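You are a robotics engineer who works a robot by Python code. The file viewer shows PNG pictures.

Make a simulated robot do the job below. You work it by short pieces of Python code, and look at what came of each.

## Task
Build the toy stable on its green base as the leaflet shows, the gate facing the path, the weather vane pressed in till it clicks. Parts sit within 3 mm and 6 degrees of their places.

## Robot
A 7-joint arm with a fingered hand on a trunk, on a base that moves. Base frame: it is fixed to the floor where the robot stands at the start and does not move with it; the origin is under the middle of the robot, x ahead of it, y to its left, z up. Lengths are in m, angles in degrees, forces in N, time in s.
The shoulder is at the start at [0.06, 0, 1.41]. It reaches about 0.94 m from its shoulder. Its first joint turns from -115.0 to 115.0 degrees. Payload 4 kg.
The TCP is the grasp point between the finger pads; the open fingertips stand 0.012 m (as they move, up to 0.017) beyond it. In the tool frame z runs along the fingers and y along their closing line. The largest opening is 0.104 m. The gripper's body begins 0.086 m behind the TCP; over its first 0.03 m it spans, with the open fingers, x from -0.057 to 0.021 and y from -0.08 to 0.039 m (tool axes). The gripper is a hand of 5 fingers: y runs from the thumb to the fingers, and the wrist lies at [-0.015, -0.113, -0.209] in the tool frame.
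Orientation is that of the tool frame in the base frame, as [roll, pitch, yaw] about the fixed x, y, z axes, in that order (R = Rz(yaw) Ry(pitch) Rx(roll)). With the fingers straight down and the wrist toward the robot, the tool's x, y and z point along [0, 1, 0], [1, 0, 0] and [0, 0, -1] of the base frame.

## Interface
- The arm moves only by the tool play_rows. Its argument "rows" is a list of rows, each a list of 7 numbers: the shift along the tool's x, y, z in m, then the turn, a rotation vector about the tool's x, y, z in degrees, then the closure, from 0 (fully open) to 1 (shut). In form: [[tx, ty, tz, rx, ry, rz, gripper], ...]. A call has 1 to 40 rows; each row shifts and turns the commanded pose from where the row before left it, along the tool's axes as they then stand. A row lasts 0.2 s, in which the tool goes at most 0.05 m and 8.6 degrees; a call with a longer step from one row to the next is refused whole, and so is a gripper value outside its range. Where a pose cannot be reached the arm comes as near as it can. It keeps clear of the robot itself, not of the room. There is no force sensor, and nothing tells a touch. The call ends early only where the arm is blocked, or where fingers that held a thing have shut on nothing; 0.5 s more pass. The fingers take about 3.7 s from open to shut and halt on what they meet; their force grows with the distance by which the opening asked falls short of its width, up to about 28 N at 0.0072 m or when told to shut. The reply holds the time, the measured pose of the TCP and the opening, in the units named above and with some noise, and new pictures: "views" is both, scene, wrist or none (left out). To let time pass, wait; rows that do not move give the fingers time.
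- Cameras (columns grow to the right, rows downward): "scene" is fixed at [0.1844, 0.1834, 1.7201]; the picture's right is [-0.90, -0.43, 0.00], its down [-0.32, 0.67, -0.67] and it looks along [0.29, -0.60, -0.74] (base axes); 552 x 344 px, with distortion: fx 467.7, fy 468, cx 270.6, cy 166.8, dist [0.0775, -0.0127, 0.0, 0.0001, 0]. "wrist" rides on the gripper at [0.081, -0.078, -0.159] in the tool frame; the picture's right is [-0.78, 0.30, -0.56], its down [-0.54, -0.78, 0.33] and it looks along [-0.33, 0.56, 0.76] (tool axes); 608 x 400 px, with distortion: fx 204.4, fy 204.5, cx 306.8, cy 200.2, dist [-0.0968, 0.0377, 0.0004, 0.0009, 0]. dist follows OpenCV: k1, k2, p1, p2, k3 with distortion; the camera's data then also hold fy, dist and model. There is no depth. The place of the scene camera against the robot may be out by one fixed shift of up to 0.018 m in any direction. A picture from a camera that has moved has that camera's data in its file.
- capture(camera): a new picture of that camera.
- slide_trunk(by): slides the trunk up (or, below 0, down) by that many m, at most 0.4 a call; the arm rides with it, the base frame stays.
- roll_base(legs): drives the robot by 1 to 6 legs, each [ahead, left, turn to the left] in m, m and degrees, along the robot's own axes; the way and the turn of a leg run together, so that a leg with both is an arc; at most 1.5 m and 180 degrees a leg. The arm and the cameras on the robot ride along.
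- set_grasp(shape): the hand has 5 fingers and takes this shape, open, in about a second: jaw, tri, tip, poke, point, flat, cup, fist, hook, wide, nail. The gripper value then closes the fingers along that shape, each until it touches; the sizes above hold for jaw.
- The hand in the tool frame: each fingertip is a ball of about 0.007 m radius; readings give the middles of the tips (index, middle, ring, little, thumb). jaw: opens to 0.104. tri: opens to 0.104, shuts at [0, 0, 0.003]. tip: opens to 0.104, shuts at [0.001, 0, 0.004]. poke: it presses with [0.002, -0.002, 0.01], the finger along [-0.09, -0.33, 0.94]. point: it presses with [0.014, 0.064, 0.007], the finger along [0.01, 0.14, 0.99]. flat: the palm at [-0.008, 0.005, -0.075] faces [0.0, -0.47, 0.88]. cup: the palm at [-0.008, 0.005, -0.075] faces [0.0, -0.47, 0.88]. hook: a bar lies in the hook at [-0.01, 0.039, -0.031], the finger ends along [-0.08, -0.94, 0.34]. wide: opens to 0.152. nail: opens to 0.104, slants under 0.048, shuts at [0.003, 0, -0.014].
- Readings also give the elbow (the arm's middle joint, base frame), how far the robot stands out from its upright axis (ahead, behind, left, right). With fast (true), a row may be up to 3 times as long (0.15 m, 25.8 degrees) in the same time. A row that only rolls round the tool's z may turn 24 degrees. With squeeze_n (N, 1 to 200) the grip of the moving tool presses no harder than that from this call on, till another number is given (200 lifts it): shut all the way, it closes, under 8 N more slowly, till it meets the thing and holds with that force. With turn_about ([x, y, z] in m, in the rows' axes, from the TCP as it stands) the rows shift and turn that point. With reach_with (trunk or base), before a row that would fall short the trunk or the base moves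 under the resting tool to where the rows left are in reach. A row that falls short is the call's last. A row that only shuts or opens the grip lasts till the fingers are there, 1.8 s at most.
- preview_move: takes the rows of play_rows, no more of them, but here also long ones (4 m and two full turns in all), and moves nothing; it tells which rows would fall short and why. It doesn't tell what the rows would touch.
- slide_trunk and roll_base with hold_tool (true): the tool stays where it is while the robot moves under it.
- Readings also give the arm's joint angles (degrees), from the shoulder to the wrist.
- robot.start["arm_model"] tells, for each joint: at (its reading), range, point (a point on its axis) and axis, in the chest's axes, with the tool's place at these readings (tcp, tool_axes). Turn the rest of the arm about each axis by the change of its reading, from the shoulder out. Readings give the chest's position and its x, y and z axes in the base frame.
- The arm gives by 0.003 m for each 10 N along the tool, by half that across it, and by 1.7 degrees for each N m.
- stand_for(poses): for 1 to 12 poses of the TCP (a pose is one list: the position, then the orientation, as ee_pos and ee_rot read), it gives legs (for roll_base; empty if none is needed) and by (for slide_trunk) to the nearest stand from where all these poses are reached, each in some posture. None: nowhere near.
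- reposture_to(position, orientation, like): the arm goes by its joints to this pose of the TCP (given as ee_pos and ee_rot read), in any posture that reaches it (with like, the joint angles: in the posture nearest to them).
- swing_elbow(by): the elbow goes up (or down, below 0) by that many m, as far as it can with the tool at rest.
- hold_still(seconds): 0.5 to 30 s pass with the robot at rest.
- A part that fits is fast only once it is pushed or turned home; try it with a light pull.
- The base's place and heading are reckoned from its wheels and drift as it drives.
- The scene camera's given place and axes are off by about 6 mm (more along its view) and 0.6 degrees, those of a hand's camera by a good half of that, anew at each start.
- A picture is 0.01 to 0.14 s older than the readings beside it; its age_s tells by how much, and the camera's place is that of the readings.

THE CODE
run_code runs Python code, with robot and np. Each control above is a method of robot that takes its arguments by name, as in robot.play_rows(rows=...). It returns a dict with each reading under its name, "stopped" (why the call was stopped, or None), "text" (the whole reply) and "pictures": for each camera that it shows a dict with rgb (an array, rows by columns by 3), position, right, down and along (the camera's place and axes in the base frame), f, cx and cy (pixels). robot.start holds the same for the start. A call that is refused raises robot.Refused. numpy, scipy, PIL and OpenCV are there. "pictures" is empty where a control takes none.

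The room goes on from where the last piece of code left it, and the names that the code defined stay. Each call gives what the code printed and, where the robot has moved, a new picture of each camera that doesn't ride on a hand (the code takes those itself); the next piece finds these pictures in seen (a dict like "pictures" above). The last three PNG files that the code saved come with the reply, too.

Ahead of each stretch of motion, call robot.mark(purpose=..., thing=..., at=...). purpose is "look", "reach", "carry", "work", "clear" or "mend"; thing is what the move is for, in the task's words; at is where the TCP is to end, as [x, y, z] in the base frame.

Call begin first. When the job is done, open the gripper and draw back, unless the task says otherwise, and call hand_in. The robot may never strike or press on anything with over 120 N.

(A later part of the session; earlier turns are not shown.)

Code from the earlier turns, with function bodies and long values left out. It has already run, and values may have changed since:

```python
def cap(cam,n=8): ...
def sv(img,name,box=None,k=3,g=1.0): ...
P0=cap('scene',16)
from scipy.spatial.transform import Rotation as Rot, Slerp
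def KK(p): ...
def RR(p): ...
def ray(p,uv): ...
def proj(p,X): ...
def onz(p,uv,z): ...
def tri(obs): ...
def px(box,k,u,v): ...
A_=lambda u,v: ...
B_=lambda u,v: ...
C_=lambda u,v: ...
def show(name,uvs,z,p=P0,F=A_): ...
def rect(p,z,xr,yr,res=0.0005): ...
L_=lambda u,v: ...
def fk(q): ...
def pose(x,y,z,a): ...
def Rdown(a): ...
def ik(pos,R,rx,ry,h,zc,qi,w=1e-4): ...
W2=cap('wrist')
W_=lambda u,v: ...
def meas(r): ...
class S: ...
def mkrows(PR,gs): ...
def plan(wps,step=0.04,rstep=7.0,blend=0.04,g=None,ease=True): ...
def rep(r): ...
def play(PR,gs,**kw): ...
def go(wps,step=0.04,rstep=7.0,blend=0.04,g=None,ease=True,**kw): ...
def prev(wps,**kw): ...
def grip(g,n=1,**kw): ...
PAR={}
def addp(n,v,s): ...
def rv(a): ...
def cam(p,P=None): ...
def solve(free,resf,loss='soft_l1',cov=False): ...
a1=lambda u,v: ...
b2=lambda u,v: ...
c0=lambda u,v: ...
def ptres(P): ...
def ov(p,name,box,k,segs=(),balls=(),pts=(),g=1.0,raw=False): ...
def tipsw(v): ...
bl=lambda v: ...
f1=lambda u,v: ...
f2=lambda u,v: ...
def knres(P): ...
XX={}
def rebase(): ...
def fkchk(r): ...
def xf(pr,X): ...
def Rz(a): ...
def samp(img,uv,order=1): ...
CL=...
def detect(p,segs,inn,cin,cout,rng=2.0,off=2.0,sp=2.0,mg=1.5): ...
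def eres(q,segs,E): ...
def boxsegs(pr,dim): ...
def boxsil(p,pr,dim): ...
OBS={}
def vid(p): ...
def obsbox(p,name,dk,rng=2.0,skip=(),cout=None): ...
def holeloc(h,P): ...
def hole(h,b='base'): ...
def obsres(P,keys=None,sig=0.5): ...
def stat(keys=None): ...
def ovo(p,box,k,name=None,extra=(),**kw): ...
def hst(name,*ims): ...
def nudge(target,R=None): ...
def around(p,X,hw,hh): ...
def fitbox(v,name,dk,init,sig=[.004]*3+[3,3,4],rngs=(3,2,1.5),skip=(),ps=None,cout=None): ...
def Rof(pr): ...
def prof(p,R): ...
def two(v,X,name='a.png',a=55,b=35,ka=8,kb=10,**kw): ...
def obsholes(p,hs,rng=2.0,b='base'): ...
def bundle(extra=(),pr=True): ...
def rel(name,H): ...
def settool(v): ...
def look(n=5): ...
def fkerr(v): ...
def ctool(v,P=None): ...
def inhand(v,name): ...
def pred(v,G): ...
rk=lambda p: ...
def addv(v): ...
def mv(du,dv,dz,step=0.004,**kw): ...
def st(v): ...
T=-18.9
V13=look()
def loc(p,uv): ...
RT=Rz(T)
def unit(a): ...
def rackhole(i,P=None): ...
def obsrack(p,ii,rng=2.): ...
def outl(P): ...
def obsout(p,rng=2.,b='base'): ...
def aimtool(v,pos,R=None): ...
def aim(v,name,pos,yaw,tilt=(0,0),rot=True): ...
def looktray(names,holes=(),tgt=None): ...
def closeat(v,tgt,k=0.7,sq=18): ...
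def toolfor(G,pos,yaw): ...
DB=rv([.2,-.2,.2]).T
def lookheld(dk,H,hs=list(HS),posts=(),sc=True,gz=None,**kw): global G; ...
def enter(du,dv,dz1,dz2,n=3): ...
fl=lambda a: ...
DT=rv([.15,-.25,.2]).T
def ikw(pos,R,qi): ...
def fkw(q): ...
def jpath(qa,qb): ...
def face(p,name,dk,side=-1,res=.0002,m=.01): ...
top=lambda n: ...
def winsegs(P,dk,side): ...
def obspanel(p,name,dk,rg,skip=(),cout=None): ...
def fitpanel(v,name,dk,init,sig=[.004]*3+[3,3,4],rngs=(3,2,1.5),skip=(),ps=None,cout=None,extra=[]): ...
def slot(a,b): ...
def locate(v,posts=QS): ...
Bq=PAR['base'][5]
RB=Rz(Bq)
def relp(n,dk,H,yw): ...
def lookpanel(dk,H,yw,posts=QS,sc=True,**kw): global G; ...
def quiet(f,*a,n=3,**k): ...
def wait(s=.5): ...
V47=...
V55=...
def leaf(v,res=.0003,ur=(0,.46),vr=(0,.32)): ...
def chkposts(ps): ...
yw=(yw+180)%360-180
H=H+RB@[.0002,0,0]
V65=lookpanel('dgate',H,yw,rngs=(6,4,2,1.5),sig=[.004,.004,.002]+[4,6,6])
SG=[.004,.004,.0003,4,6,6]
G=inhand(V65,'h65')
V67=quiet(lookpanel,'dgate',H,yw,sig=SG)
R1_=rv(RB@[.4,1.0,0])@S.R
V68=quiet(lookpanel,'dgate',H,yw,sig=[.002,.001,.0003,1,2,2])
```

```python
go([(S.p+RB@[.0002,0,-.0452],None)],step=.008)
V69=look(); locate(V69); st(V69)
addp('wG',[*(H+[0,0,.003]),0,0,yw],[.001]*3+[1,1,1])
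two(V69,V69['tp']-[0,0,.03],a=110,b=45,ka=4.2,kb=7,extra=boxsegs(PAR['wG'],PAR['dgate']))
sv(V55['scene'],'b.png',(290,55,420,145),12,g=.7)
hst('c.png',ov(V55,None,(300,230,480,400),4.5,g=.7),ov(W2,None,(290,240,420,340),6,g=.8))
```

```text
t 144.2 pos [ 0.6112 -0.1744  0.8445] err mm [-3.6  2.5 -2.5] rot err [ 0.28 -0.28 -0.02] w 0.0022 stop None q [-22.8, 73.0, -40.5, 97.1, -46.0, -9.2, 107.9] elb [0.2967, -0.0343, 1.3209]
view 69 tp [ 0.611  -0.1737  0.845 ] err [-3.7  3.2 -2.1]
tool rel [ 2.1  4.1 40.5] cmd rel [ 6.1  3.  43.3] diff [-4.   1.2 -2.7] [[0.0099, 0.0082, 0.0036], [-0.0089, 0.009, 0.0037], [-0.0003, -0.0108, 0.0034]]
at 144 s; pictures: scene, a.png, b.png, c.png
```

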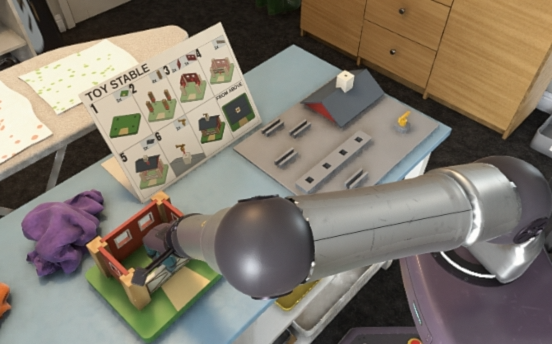

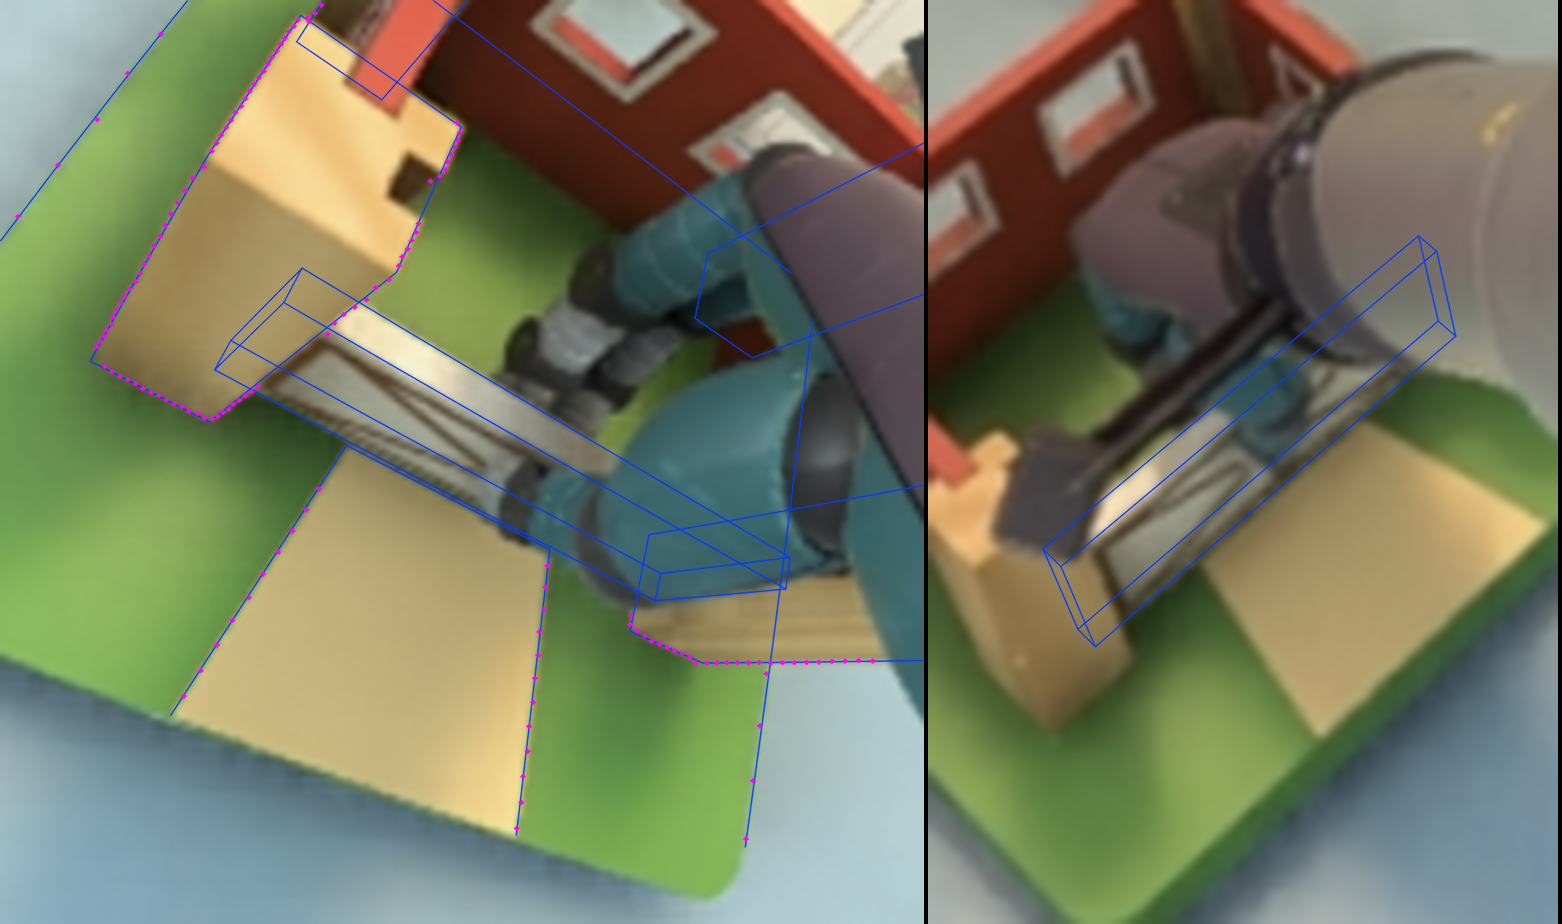

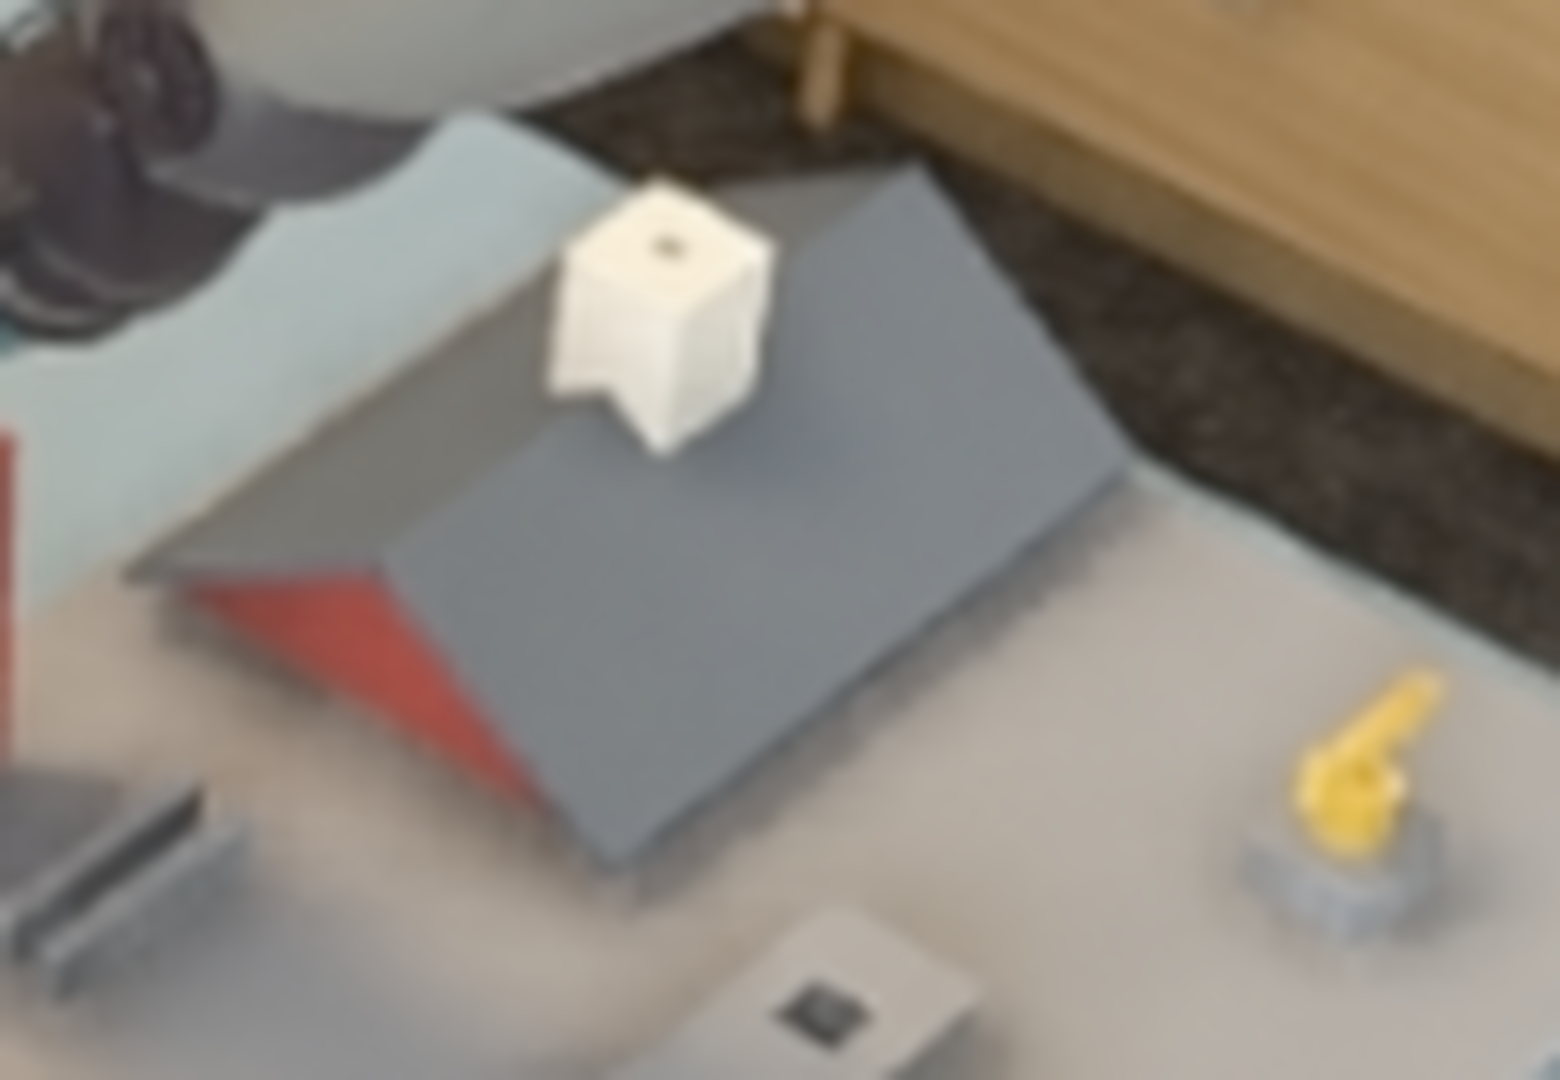

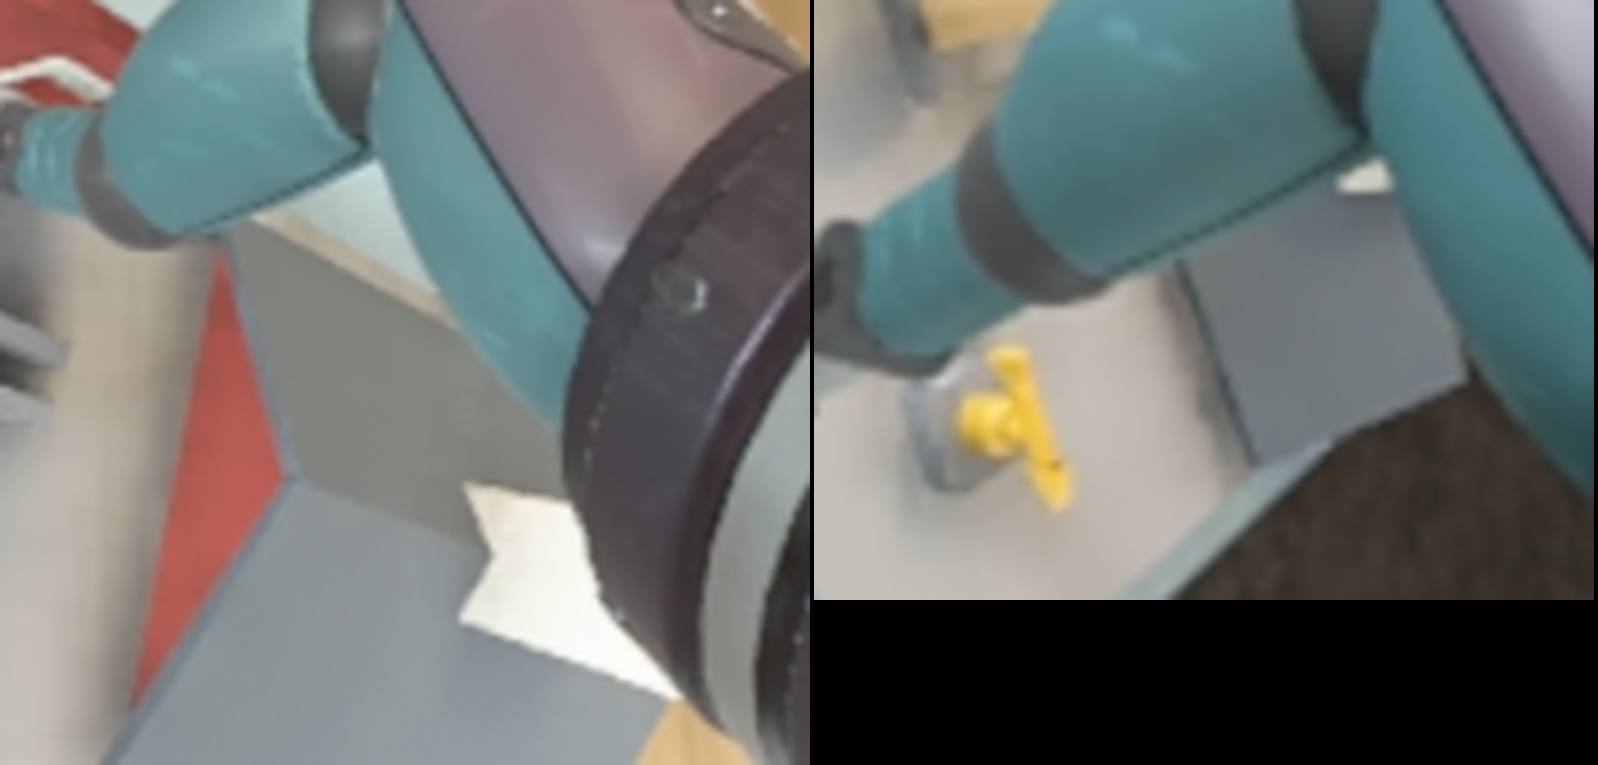

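```python
s_=lambda u,v:px((290,55),12,u,v); c5=lambda u,v:px((300,230),4.5,u,v); c2=lambda u,v:px((290,240),6,u-814,v)
RP={'eBL':[(P0,s_(125,572)),(V55,c5(222,238))],'rL':[(P0,s_(377,558)),(V55,c5(299,478))],'cbBL':[(P0,s_(549,393)),(V55,c5(465,482))],'cbM':[(P0,s_(607,390)),(V55,c5(493,553))],'cbFL':[(P0,s_(660,458)),(V55,c5(460,620))],
'eFR':[(P0,s_(1133,458)),(W2,c2(1258,465))],'rR':[(P0,s_(918,163)),(W2,c2(1466,382))],'eFL':[(P0,s_(615,862)),(V13,W_(782,588))]}
for k,ob in RP.items():
    XX[k],e=tri([(cam(p),uv) for p,uv in ob]); print(k,XX[k],RT.T@XX[k],e)
for z in (.87,.88,.89): print(z,[np.round(onz(cam(P0),s_(*a),z)[:2],4).tolist() for a in [(562,247),(660,176),(778,240),(672,305),(668,245)]])
print('vane',tri([(cam(P0),s_(1350,800)),(cam(W2),c2(1000,423))]))
```

```text
eBL [ 0.5685 -0.7948  0.8318] [ 0.7953 -0.5678  0.8318] [array([ 0.2, -0.4]), array([-1. , -0.2])]
rL [ 0.5079 -0.8007  0.8516] [ 0.7399 -0.593   0.8516] [array([ 0., -0.]), array([-0.1, -0. ])]
cbBL [ 0.4961 -0.8874  0.8426] [ 0.7568 -0.6789  0.8426] [array([ 0. , -0.2]), array([-0.4,  0.1])]
cbM [ 0.48   -0.8813  0.8531] [ 0.7396 -0.6783  0.8531] [array([ 0. , -0.1]), array([-0.3,  0.1])]
cbFL [ 0.4626 -0.8737  0.844 ] [ 0.7207 -0.6767  0.844 ] [array([ 0. , -0.2]), array([-0.5,  0. ])]
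eFR [ 0.3671 -0.9713  0.8036] [ 0.6619 -0.8     0.8036] [array([0., 0.]), array([0., 0.])]
rR [ 0.4401 -0.9996  0.8528] [ 0.7402 -0.8032  0.8528] [array([ 0. , -0.1]), array([-0.1, -0. ])]
eFL [ 0.4356 -0.7781  0.8023] [ 0.6642 -0.595   0.8023] [array([-0.2, -0.2]), array([-0.2,  0.5])]
0.87 [[0.5031, -0.9073], [0.491, -0.9442], [0.4563, -0.9318], [0.4711, -0.8969], [0.4799, -0.9188]]
0.88 [[0.4994, -0.8944], [0.4875, -0.9308], [0.4531, -0.9186], [0.4678, -0.8841], [0.4765, -0.9057]]
0.89 [[0.4957, -0.8814], [0.4839, -0.9175], [0.45, -0.9053], [0.4644, -0.8713], [0.473, -0.8926]]
vane (array([ 0.2843, -0.8614,  0.8114]), [array([-0.1, -0.3]), array([-0.4,  0.1])])
at 144 s; pictures: none, as the robot has not moved
```

```python
robot.mark(purpose='clear',thing='gate',at=fl(H+[0,0,.15]))
grip(.72)
tgt=np.array([.474,-.900,.866])
robot.mark(purpose='reach',thing='roof',at=fl(tgt))
ER=np.array([-.003,.0015,-.003])
wp=[(S.p+[0,0,.125],None),(tgt-ER+[0,0,.10],DT@Rdown(T)),(tgt-ER+[0,0,.05],None)]
r=prev(wp,blend=.035); prev(wp[:2]+[(tgt-ER,None)],blend=.035)
if 'every row' in r['text']:
    PR,gs=plan(wp,blend=.035,step=.045); gs=[.72]*4+[.4]*(len(gs)-4); play(PR,gs)
    V70=look(); sv(V70,'w.png',k=2.5,g=.8); sv(V70['scene'],'b.png',(70,170,250,344),5)
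```

```text
t 145.9 pos [ 0.611  -0.1746  0.8441] err mm [-3.8  2.3 -2.9] rot err [ 0.18 -0.25 -0.02] w 0.0267 stop None q [-22.8, 73.0, -40.5, 97.1, -46.0, -9.1, 107.9] elb [0.2959, -0.0347, 1.3189]
every row is in reach
fingertips at the last pose, as now bent (base frame): [[0.498, -0.899, 0.911], [0.492, -0.915, 0.911], [0.459, -0.921, 0.97], [0.456, -0.932, 0.978], [0.452, -0.892, 0.911]]
every row is in reach
fingertips at the last pose, as now bent (base frame): [[0.498, -0.898, 0.861], [0.492, -0.914, 0.861], [0.46, -0.921, 0.92], [0.456, -0.931, 0.928], [0.453, -0.892, 0.861]]
t 150.6 pos [ 0.4704 -0.9013  0.9136] err mm [-6.6  0.2 -5.4] rot err [ 0.15 -0.25  0.1 ] w 0.0609 stop None q [74.8, 85.3, -53.0, 42.4, -82.1, -58.5, 97.7] elb [0.3138, -0.5485, 1.2494]
view 70 tp [ 0.4714 -0.9018  0.9141] err [-5.6 -0.3 -4.9]
at 151 s; pictures: scene, w.png, b.png
```

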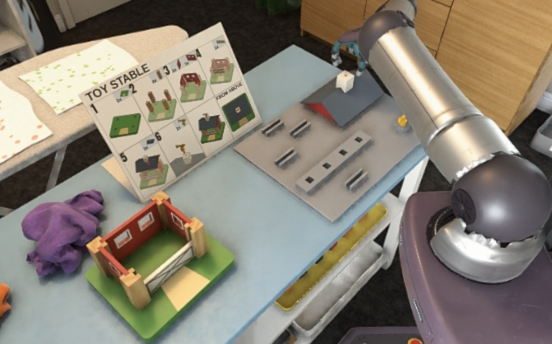

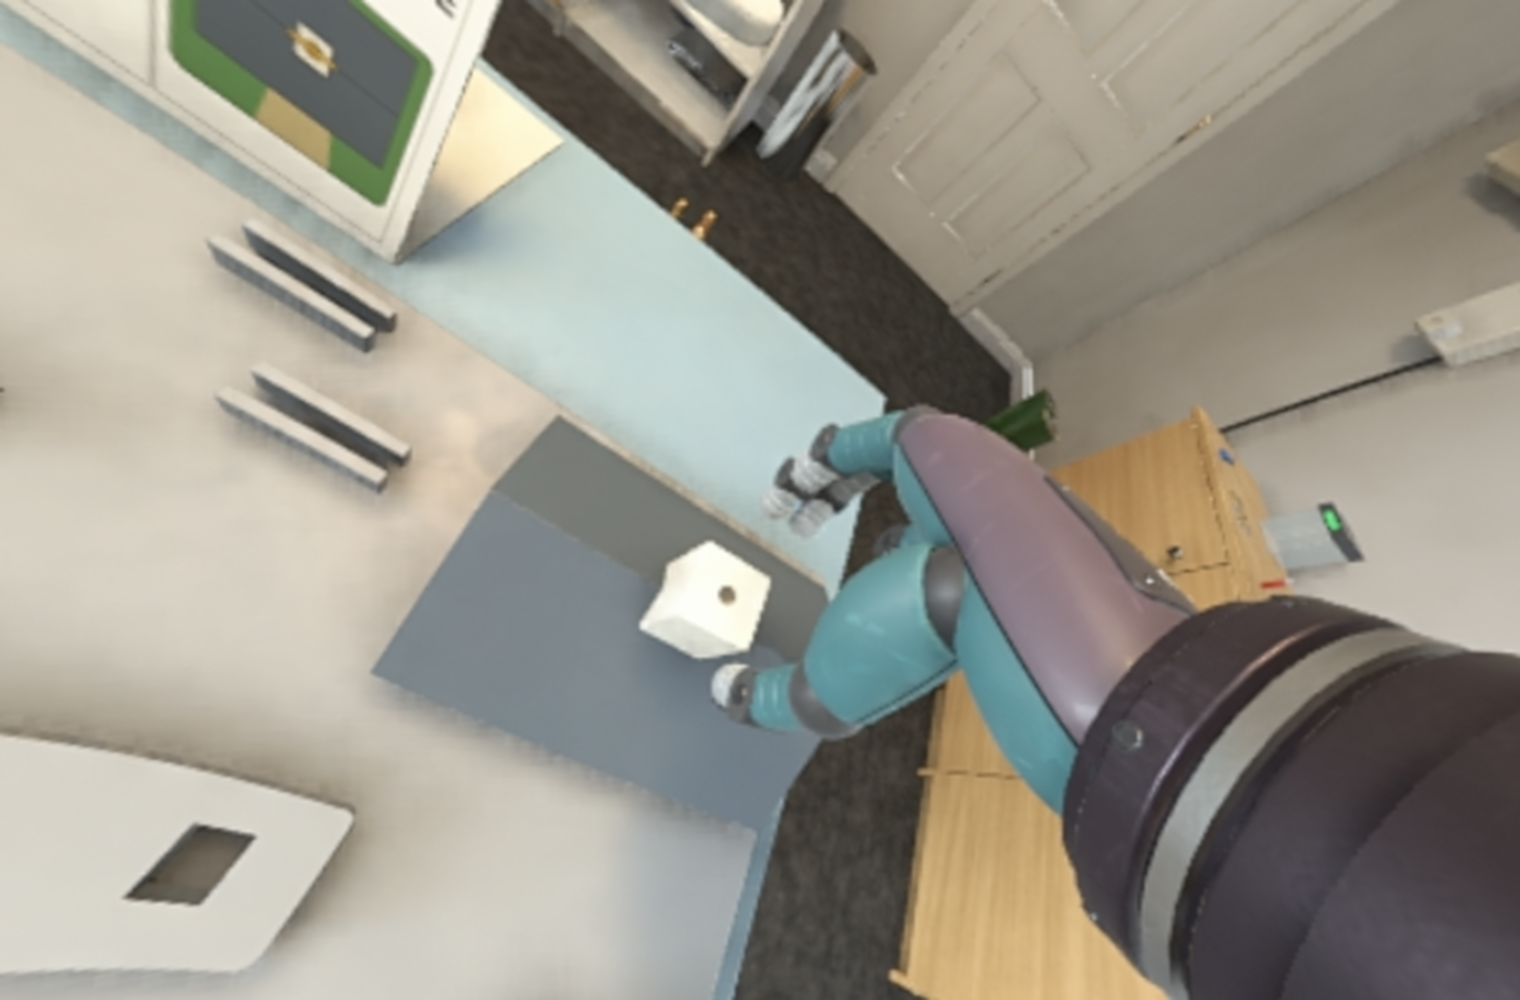

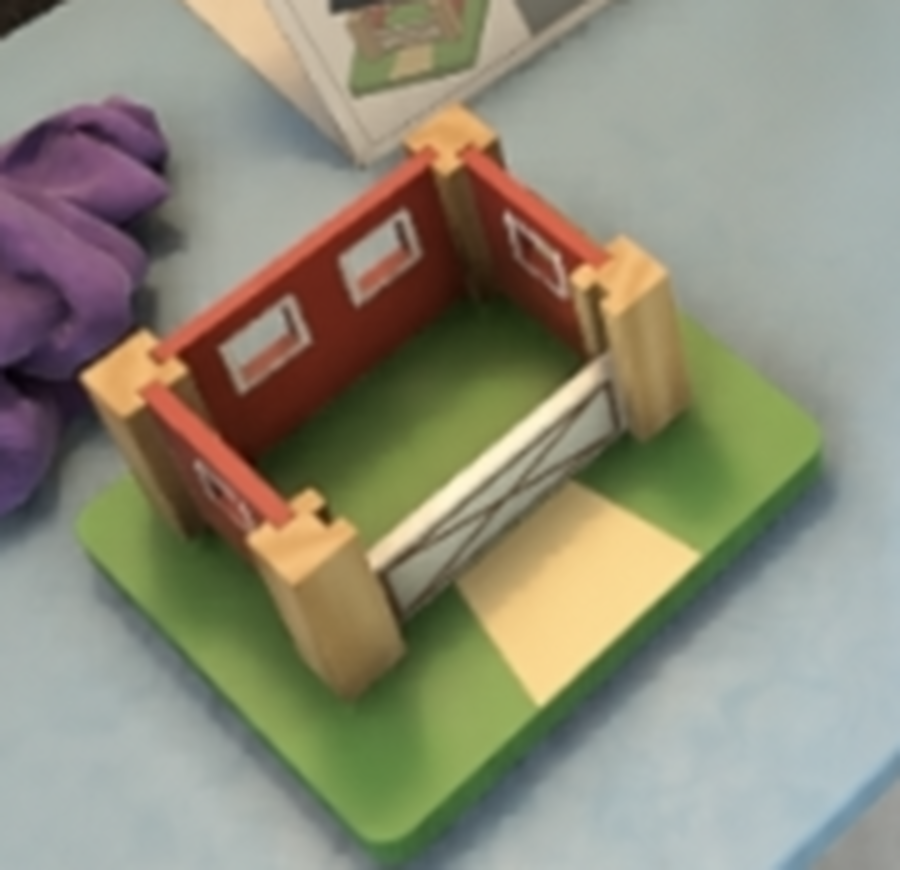

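```python
addp('droof',[.105,.077,.033,.082,.019,.004],[.003,.003,.003,.004,.002,.002])
def roofsegs(P):
    L,W,zr,ze,c,th=P['droof']; zb=zr+(ze-zr)*c/W; E=[]
    for s in(1,-1):
        E.append(([s*W,-L,-ze],[s*W,L,-ze],[-s,0,0],[s,0,0],'o'))
        for t in(1,-1): E.append(([0,t*L,-zr],[s*W,t*L,-ze],[0,-t,0],[0,t,0],'o'))
    for s in(1,-1):
        E.append(([s*c,-c,0],[s*c,c,0],[-s,0,-1],[s,0,0],'t')); E.append(([-c,s*c,0],[c,s*c,0],[0,-s,-1],[0,s,0],'t'))
        E.append(([s*c,-c,-zb],[s*c,c,-zb],[0,0,1],[s,0,0],'b'))
        for t in(1,-1):
            E.append(([s*c,t*c,0],[s*c,t*c,-zb],[-s,-t,0],[s,t,0],'v')); E.append(([0,t*c,-zr],[s*c,t*c,-zb],[0,0,1],[0,t,0],'b'))
    return E
CL['slate']=lambda c:(c.max(-1)<135)&(c.max(-1)>40)&(c.max(-1)<c.min(-1)*1.45)&(c[...,2]>c[...,0]*.85)
CL['!slate']=lambda c:~CL['slate'](c)
CL['cream']=lambda c:(c.min(-1)>85)&(c[...,2]>c[...,0]*.65)&(c[...,2]<c[...,0]*1.04)&(c[...,0]>115)
def obsroof(p,name,rg):
    pr=PAR[name]; R=Rof(pr); o=R.T@(cam(p)['position']-pr[:3]); E=roofsegs(PAR); io_=[];low=[];ic=[]
    for i,(a,b,inn,n,k) in enumerate(E):
        v=o-(np.array(a)+b)/2; vis=v@n>0
        if k=='o': io_.append(i); low.append(vis)
        elif (k=='t' and not vis) or (k=='b' and vis) or (k=='v' and (v[0]*n[0]>0)!=(v[1]*n[1]>0)): ic.append(i)
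    low=np.array(low,float)
    def f(P):
        E=roofsegs(P); s=np.array([E[i][:2] for i in io_]); s[:,:,2]-=low[:,None]*P['droof'][5]; return xf(P[name],s)
    def g(P):
        E=roofsegs(P); return xf(P[name],np.array([E[i][:2] for i in ic]))
    OBS[(vid(p),name)]=(p,f,detect(p,f(PAR),np.array([E[i][2] for i in io_])@R.T,'slate','!slate',rg))
    OBS[(vid(p),name,'c')]=(p,g,detect(p,g(PAR),np.array([E[i][2] for i in ic])@R.T,'cream','slate',rg))
    return [(vid(p),name),(vid(p),name,'c')]
addp('rf',[.474,-.900,.885,0,0,T],[.005,.005,.005,.1,.1,3]); sc=V55['scene']
for rg in (4,2.5,1.5):
    obsrack(V70,[3],rg); ks=[(70,'rack')]+sum([obsroof(p,'rf',rg) for p in (V70,sc,V55,V47)],[])+[k for k in OBS if k[0] in(55,47) and k[1]!='rf']
    sd=solve(['rf','droof','v70','v55','v47'],lambda P:obsres(P,ks))
for k in sd: print(k,PAR[k],sd[k])
stat(ks); hst('a.png',ovo(V70,(140,155,350,345),4.5),ovo(sc,(295,62,390,132),7))
print('hole',RT.T@(onz(cam(V70),W_(727,595),PAR['rf'][2])-PAR['rf'][:3]))
```

```text
rf [  0.4735  -0.8967   0.8863  -0.028    0.0069 -19.0987] [0.0002 0.0004 0.0004 0.0793 0.0695 0.0719]
droof [0.1038 0.0777 0.0316 0.0805 0.0177 0.0062] [0.0003 0.0002 0.0004 0.0005 0.0001 0.0003]
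v70 [ 0.0005  0.0024  0.0002 -0.0718 -0.1162 -0.0705] [0.0002 0.0002 0.0003 0.0689 0.0673 0.0548]
v55 [0.0001 0.0007 0.0004 0.0362 0.0518 0.003 ] [0.0002 0.0002 0.0003 0.0624 0.0698 0.0464]
v47 [ 0.0007  0.0002  0.0001  0.1341  0.0976 -0.0597] [0.0001 0.0001 0.0001 0.0515 0.062  0.0209]
(70, 'rack') 63 mean -0.44 mad 0.44
(70, 'rf') 93 mean -0.02 mad 0.10
(70, 'rf', 'c') 75 mean 0.06 mad 0.19
('s55', 'rf') 64 mean 0.14 mad 0.20
('s55', 'rf', 'c') 21 mean -0.02 mad 0.06
(55, 'rf') 54 mean 0.07 mad 0.17
(55, 'rf', 'c') 55 mean 0.04 mad 0.13
(47, 'rf') 28 mean -0.00 mad 0.19
(47, 'rf', 'c') 37 mean 0.03 mad 0.13
(47, 's2') 29 mean -0.10 mad 0.31
(47, 'wb') 48 mean 0.15 mad 0.15
(47, 'rack') 95 mean -0.26 mad 0.32
(55, 'wb') 36 mean 0.06 mad 0.25
(55, 'rack') 0 
hole [-0.0002  0.0001  0.    ]
at 151 s; pictures: a.png
```

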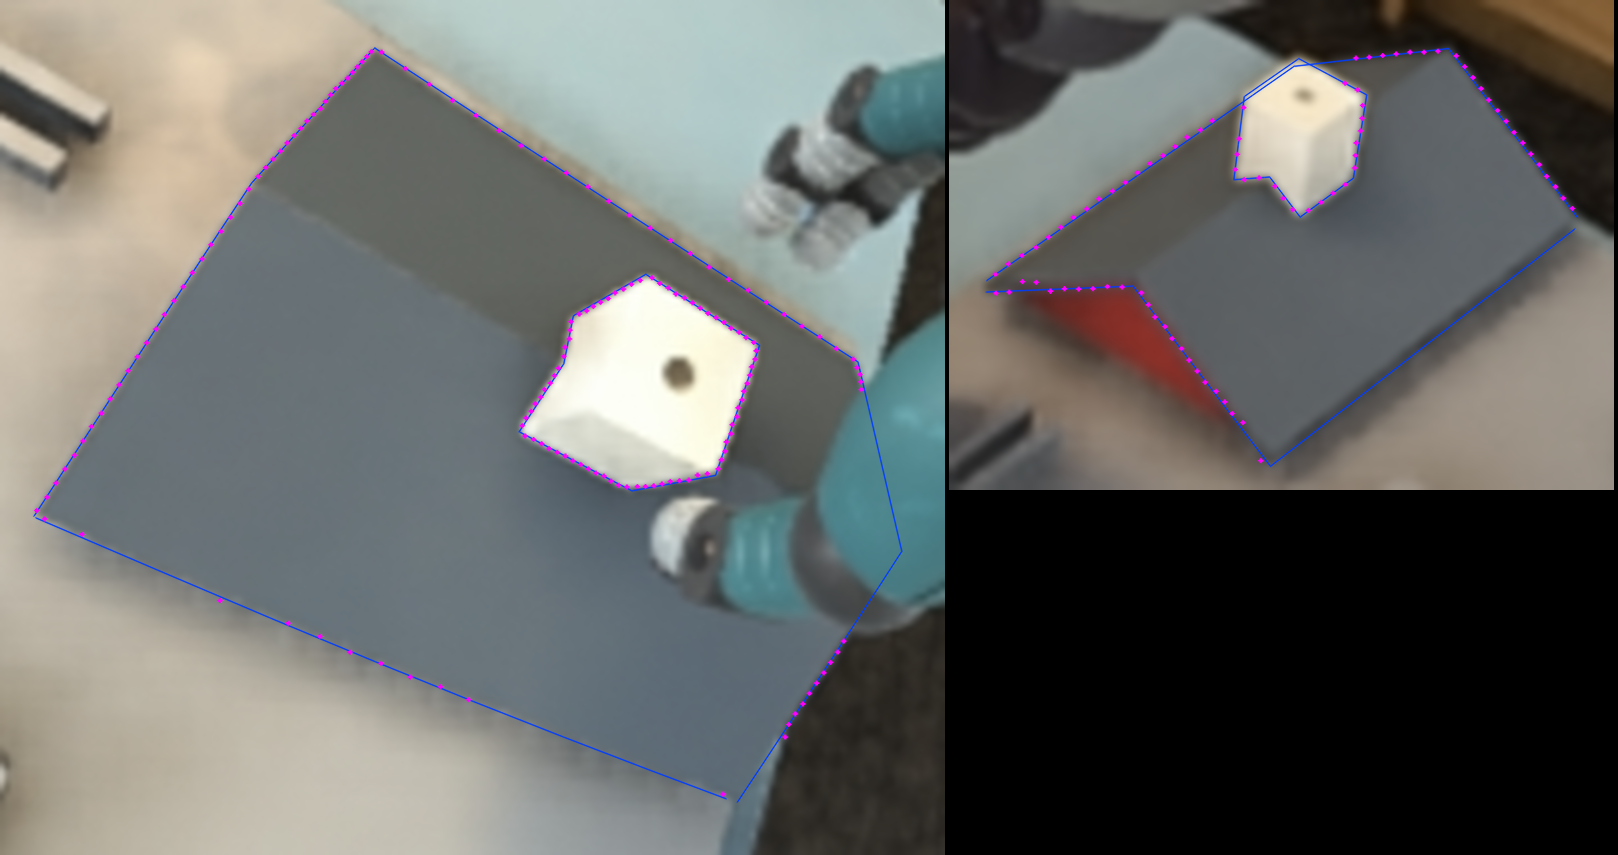

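```python
tgt=PAR['rf'][:3]-[0,0,.018]+RT@[.0008,0,0]
a=aimtool(V70,tgt,Rdown(PAR['rf'][5])); print(RT.T@(ctool(V70)[0]-tgt))
pa=a[0]-RT@[.0005,.0008,0]
go([(pa+[0,0,.03],a[1]),(pa,a[1])],step=0.02,blend=.005,g=0.48,ease=False)
def lookroof0(tgt):
    v=look()
    for rg in (3,1.5):
        ks=obsroof(v,'rf',rg); solve(['v%d'%v['id']],lambda P:obsres(P,ks))
    stat(ks); print('tool-target',np.round(RT.T@(ctool(v)[0]-tgt)*1e3,1)); return v
V71=lookroof0(tgt)
```

```text
[-0.0013 -0.0031  0.046 ]
t 151.8 pos [ 0.4739 -0.8974  0.8684] err mm [-4.6  2.2 -4.6] rot err [-0.   -0.26  0.18] w 0.0531 stop None q [75.7, 90.0, -51.5, 39.4, -80.4, -55.3, 96.3] elb [0.3084, -0.5546, 1.2196]
view 71 tp [ 0.4746 -0.8985  0.8673] err [-4.   1.  -5.7]
(71, 'rf') 83 mean 0.02 mad 0.12
(71, 'rf', 'c') 60 mean -0.09 mad 0.23
tool-target [0.2 0.6 0.2]
at 152 s; pictures: scene
```

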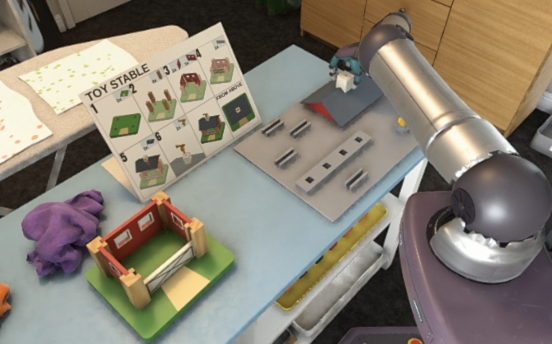

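```python
r=grip(1.0,n=2,squeeze_n=7.5); print(r['fingertips'])
HC=PAR['base'][:3]+RB@[.0002,0,0]
robot.mark(purpose='carry',thing='roof',at=fl(HC+[0,0,.169]))
G=inhand(V71,'rf')
def lookroof(loc=True,rngs=(5,3,2,1.5),sig=[.004]*3+[4,4,5],sc=True):
    global G
    v=look(); n='h%d'%v['id']; v['h']=n
    if loc:
        for rg in (3,1.5):
            obsout(v,rg); ks=[(v['id'],'base','o')]; solve(['v%d'%v['id']],lambda P:obsres(P,ks))
        stat(ks)
    addp(n,pred(v,G),sig)
    for rg in rngs:
        ks=obsroof(v,n,rg)+(obsroof(v['scene'],n,rg) if sc else [])+([(v['id'],'base','o')] if loc else []); sd=solve([n,'v%d'%v['id']],lambda P:obsres(P,ks))
    stat(ks); G=inhand(v,n); print(PAR[n],sd[n],PAR['v%d'%v['id']]); print('G',G[0],Rot.from_matrix(Rdown(0)@G[1]).as_rotvec(degrees=True),v['tips'][[0,1,4]].tolist()); return v
print(G[0])
go([(S.p+[0,0,.02],None)],step=.007,ease=False,squeeze_n=12)
V72=lookroof(loc=False); hst('a.png',ovo(V72,(100,120,380,370),3.5),ovo(V72['scene'],(295,52,390,132),7))
```

```text
t 154.5 pos [ 0.4733 -0.8982  0.8674] err mm [-5.2  1.4 -5.6] rot err [ 0.09 -0.3   0.18] w 0.0316 stop None q [75.5, 89.8, -51.4, 39.9, -80.3, -55.3, 96.0] elb [0.3096, -0.5541, 1.2186]
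[[0.0093, 0.0217, 0.0046], [-0.0083, 0.0226, 0.0039], [-0.0254, -0.0059, -0.0654], [-0.0369, -0.0063, -0.0696], [-0.0001, -0.0253, 0.0024]]
[-0.0006 -0.001  -0.0177]
t 155.6 pos [ 0.4754 -0.8971  0.89  ] err mm [-3.1  2.5 -3. ] rot err [-0.   -0.26  0.28] w 0.0293 stop None q [74.7, 87.5, -52.1, 41.7, -81.0, -56.6, 96.6] elb [0.3108, -0.5495, 1.2353]
view 72 tp [ 0.4753 -0.8962  0.8905] err [-3.2  3.4 -2.5]
(72, 'h72') 87 mean -0.02 mad 0.11
(72, 'h72', 'c') 50 mean -0.02 mad 0.18
('s72', 'h72') 42 mean 0.05 mad 0.09
('s72', 'h72', 'c') 20 mean 0.01 mad 0.10
[  0.4732  -0.8959   0.9078   0.8035   0.2223 -17.3992] [0.0004 0.0008 0.0006 0.1328 0.1196 0.1053] [ 0.0008  0.0004 -0.0001 -0.0045  0.0009  0.0083]
G [-0.0011 -0.0028 -0.0174] [0.7215 0.4045 1.6563] [[0.0086, 0.0205, 0.0037], [-0.0076, 0.0205, 0.0043], [-0.0009, -0.0248, 0.0028]]
at 156 s; pictures: scene, a.png
```

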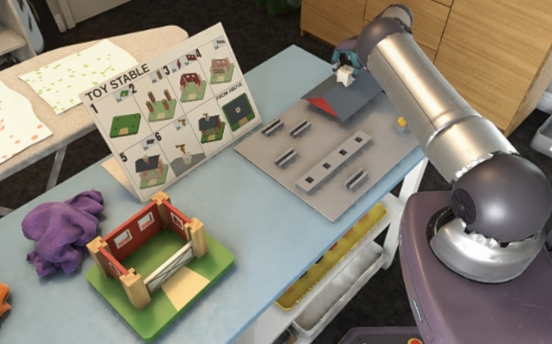

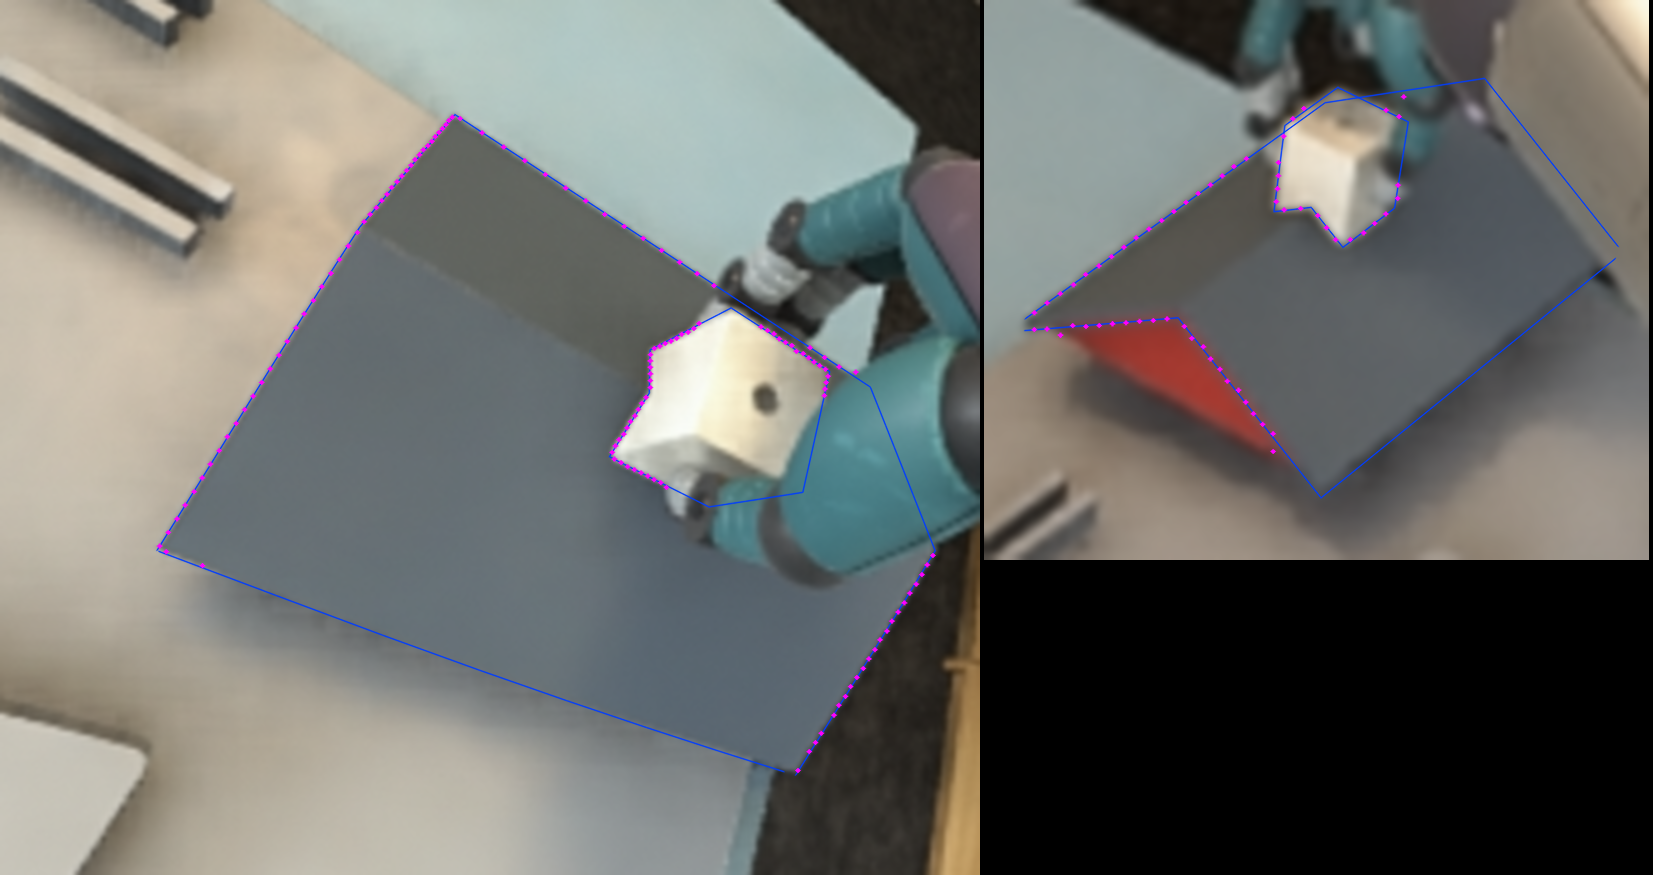

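```python
H=HC; yw=Bq-.15
tp,tR=toolfor(G,H+[0,0,.211],yw); tp=tp-np.array([-.004,.0025,-.002]); tR=DB@tR
wp=[(S.p+[0,0,.05],None),(np.r_[(S.p[:2]+tp[:2])/2,1.03],tR),(np.r_[tp[:2],1.028],tR),(tp,None)]
r=prev(wp,blend=.05)
if 'every row' in r['text']:
    go(wp,blend=.05,step=.035)
    V73=lookroof(); rel(V73['h'],H); hst('a.png',ovo(V73,(100,100,380,370),3.5),ovo(V73['scene'],(40,140,250,344),4))
```

```text
every row is in reach
fingertips at the last pose, as now bent (base frame): [[0.687, -0.192, 0.994], [0.683, -0.209, 0.994], [0.652, -0.215, 1.063], [0.649, -0.227, 1.069], [0.641, -0.187, 0.995]]
t 161.6 pos [ 0.6658 -0.1953  0.9987] err mm [-2.3  0.8 -0.7] rot err [ 0.09 -0.25  0.11] w 0.0292 stop None q [-27.8, 65.0, -62.1, 93.7, -105.8, -25.8, 163.6] elb [0.2634, -0.0302, 1.3686]
view 73 tp [ 0.6668 -0.1966  0.999 ] err [-1.2 -0.5 -0.3]
(73, 'base', 'o') 30 mean 0.06 mad 0.14
(73, 'h73') 92 mean 0.01 mad 0.15
(73, 'h73', 'c') 41 mean -0.13 mad 0.25
('s73', 'h73') 63 mean 0.06 mad 0.20
('s73', 'h73', 'c') 21 mean -0.04 mad 0.12
(73, 'base', 'o') 30 mean 0.10 mad 0.17
[  0.6628  -0.1959   1.0157  -0.096   -0.5259 -17.9212] [0.0004 0.0003 0.0005 0.1213 0.1323 0.0858] [-0.0007  0.0002 -0.0008 -0.061   0.0348 -0.0546]
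G [-0.0008 -0.0032 -0.0174] [ 0.9362 -0.0616  0.504 ] [[0.0086, 0.0205, 0.0037], [-0.0076, 0.0205, 0.0043], [0.0002, -0.0257, 0.0029]]
rel mm (u,v,z) [  2.4  -1.9 211.9] tilt [ 0.06 -0.53] dyaw -1.52
at 162 s; pictures: scene, a.png
```

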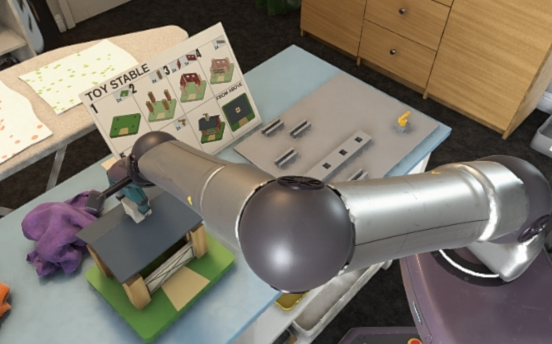

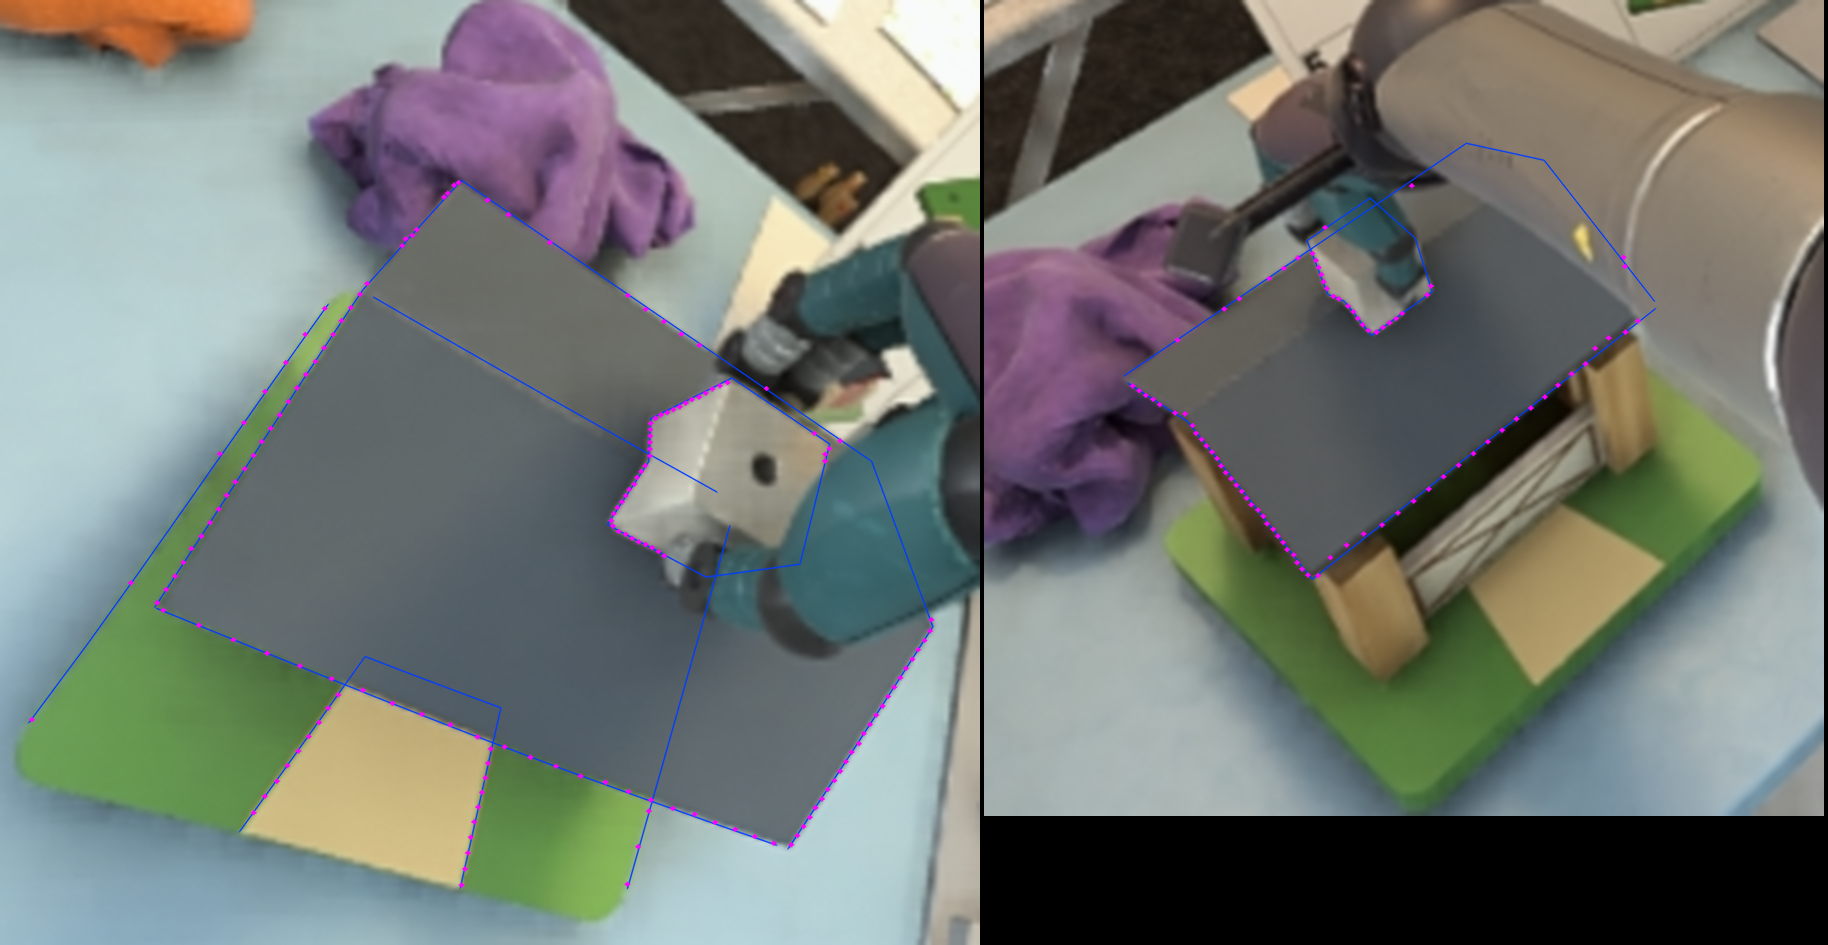

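```python
def relr(v):
    rel(v['h'],H); print('underside',np.round(RB.T@(xf(PAR[v['h']],[0,0,-.0973])-H)*1e3,1)); st(v)
go([aim(V73,'h73',H+[0,0,.2005]+RB@[.0007,-.0007,0],yw)],step=.005,rstep=3,ease=False)
V74=quiet(lookroof,n=2); relr(V74)
```

```text
t 162.6 pos [ 0.6644 -0.194   0.9852] err mm [-2.2  0.4 -2.7] rot err [-0.19 -0.09 -0.28] w 0.0292 stop None q [-26.9, 65.6, -60.2, 93.5, -104.3, -24.8, 161.2] elb [0.2664, -0.0313, 1.3643]
[  0.6611  -0.1932   1.0026  -0.4949  -0.0053 -16.7251] [0.0004 0.0002 0.0005 0.116  0.1311 0.0853] [-0.0003 -0.0001 -0.0009 -0.0835  0.0327 -0.0463]
G [-0.0008 -0.0033 -0.0175] [ 0.8707 -0.1969  0.502 ] [[0.0086, 0.0205, 0.0037], [-0.0076, 0.0205, 0.0043], [0.0002, -0.0257, 0.0029]]
rel mm (u,v,z) [  0.    0.2 198.9] tilt [-0.47 -0.14] dyaw -0.33
underside [  0.3  -0.6 101.6]
tool rel [  3.3   0.5 181.3] cmd rel [  5.6   0.7 184.2] diff [-2.3 -0.1 -2.9] [[0.0086, 0.0205, 0.0037], [-0.0076, 0.0205, 0.0043], [0.0002, -0.0257, 0.0029]]
at 163 s; pictures: scene
```

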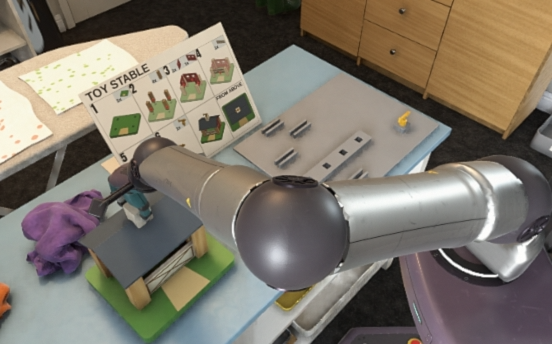

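```python
enter(-0.1,0.3,-1,-5)
V75=quiet(lookroof,n=2); relr(V75)
```

```text
t 163.7 pos [ 0.6633 -0.1937  0.9803] err mm [-3.3  0.3 -1.6] rot err [-0.1  -0.12 -0.28] w 0.0292 stop None q [-26.8, 65.8, -59.7, 93.6, -103.6, -24.3, 160.7] elb [0.2702, -0.0298, 1.3658]
[  0.6606  -0.1925   0.9977  -0.2978   0.0195 -16.6858] [0.0004 0.0002 0.0005 0.1185 0.1286 0.0857] [ 0.0004  0.0001 -0.0007 -0.1298  0.0413 -0.0364]
G [-0.0008 -0.0032 -0.0175] [ 0.9267 -0.1138  0.5236] [[0.0086, 0.0205, 0.0037], [-0.0076, 0.0205, 0.0043], [0.0002, -0.0257, 0.0029]]
rel mm (u,v,z) [ -0.7   0.7 194. ] tilt [-0.29 -0.07] dyaw -0.29
underside [-0.6  0.2 96.7]
tool rel [  2.5   1.1 176.4] cmd rel [  5.5   1.  178.2] diff [-3.   0.1 -1.7] [[0.0086, 0.0205, 0.0037], [-0.0076, 0.0205, 0.0043], [0.0002, -0.0257, 0.0029]]
at 164 s; pictures: scene
```

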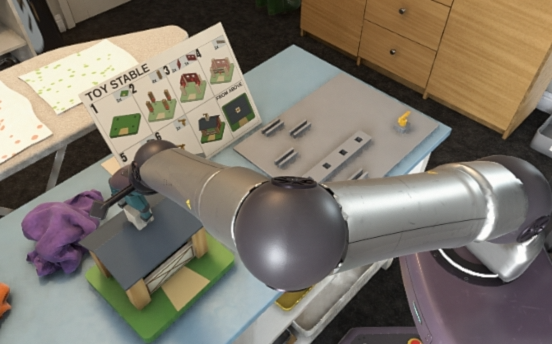

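```python
mv(0.5,-0.3,-8,step=.002)
V76=quiet(lookroof,n=2); relr(V76)
```

```text
t 165.0 pos [ 0.6637 -0.1921  0.9744] err mm [-3.3  2.4  0.5] rot err [-0.13 -0.21 -0.28] w 0.0293 stop None q [-26.4, 66.4, -59.0, 93.2, -102.9, -23.7, 160.3] elb [0.2692, -0.0332, 1.3594]
[  0.6601  -0.1922   0.9927  -0.0302  -0.3147 -16.5935] [0.0004 0.0003 0.0005 0.1181 0.1263 0.0846] [-0.0006  0.0003 -0.0005 -0.0761  0.0086 -0.035 ]
G [-0.0009 -0.0035 -0.018 ] [ 1.2677 -0.3569  0.6582] [[0.0086, 0.0205, 0.0037], [-0.0076, 0.0205, 0.0043], [0.0002, -0.0257, 0.0036]]
rel mm (u,v,z) [ -1.2   1.  189. ] tilt [ 0.06 -0.31] dyaw -0.2
underside [-0.7  1.1 91.7]
tool rel [  2.3   1.4 170.9] cmd rel [  6.    0.7 170.2] diff [-3.7  0.7  0.8] [[0.0086, 0.0205, 0.0037], [-0.0076, 0.0205, 0.0043], [0.0002, -0.0257, 0.0036]]
at 165 s; pictures: scene
```

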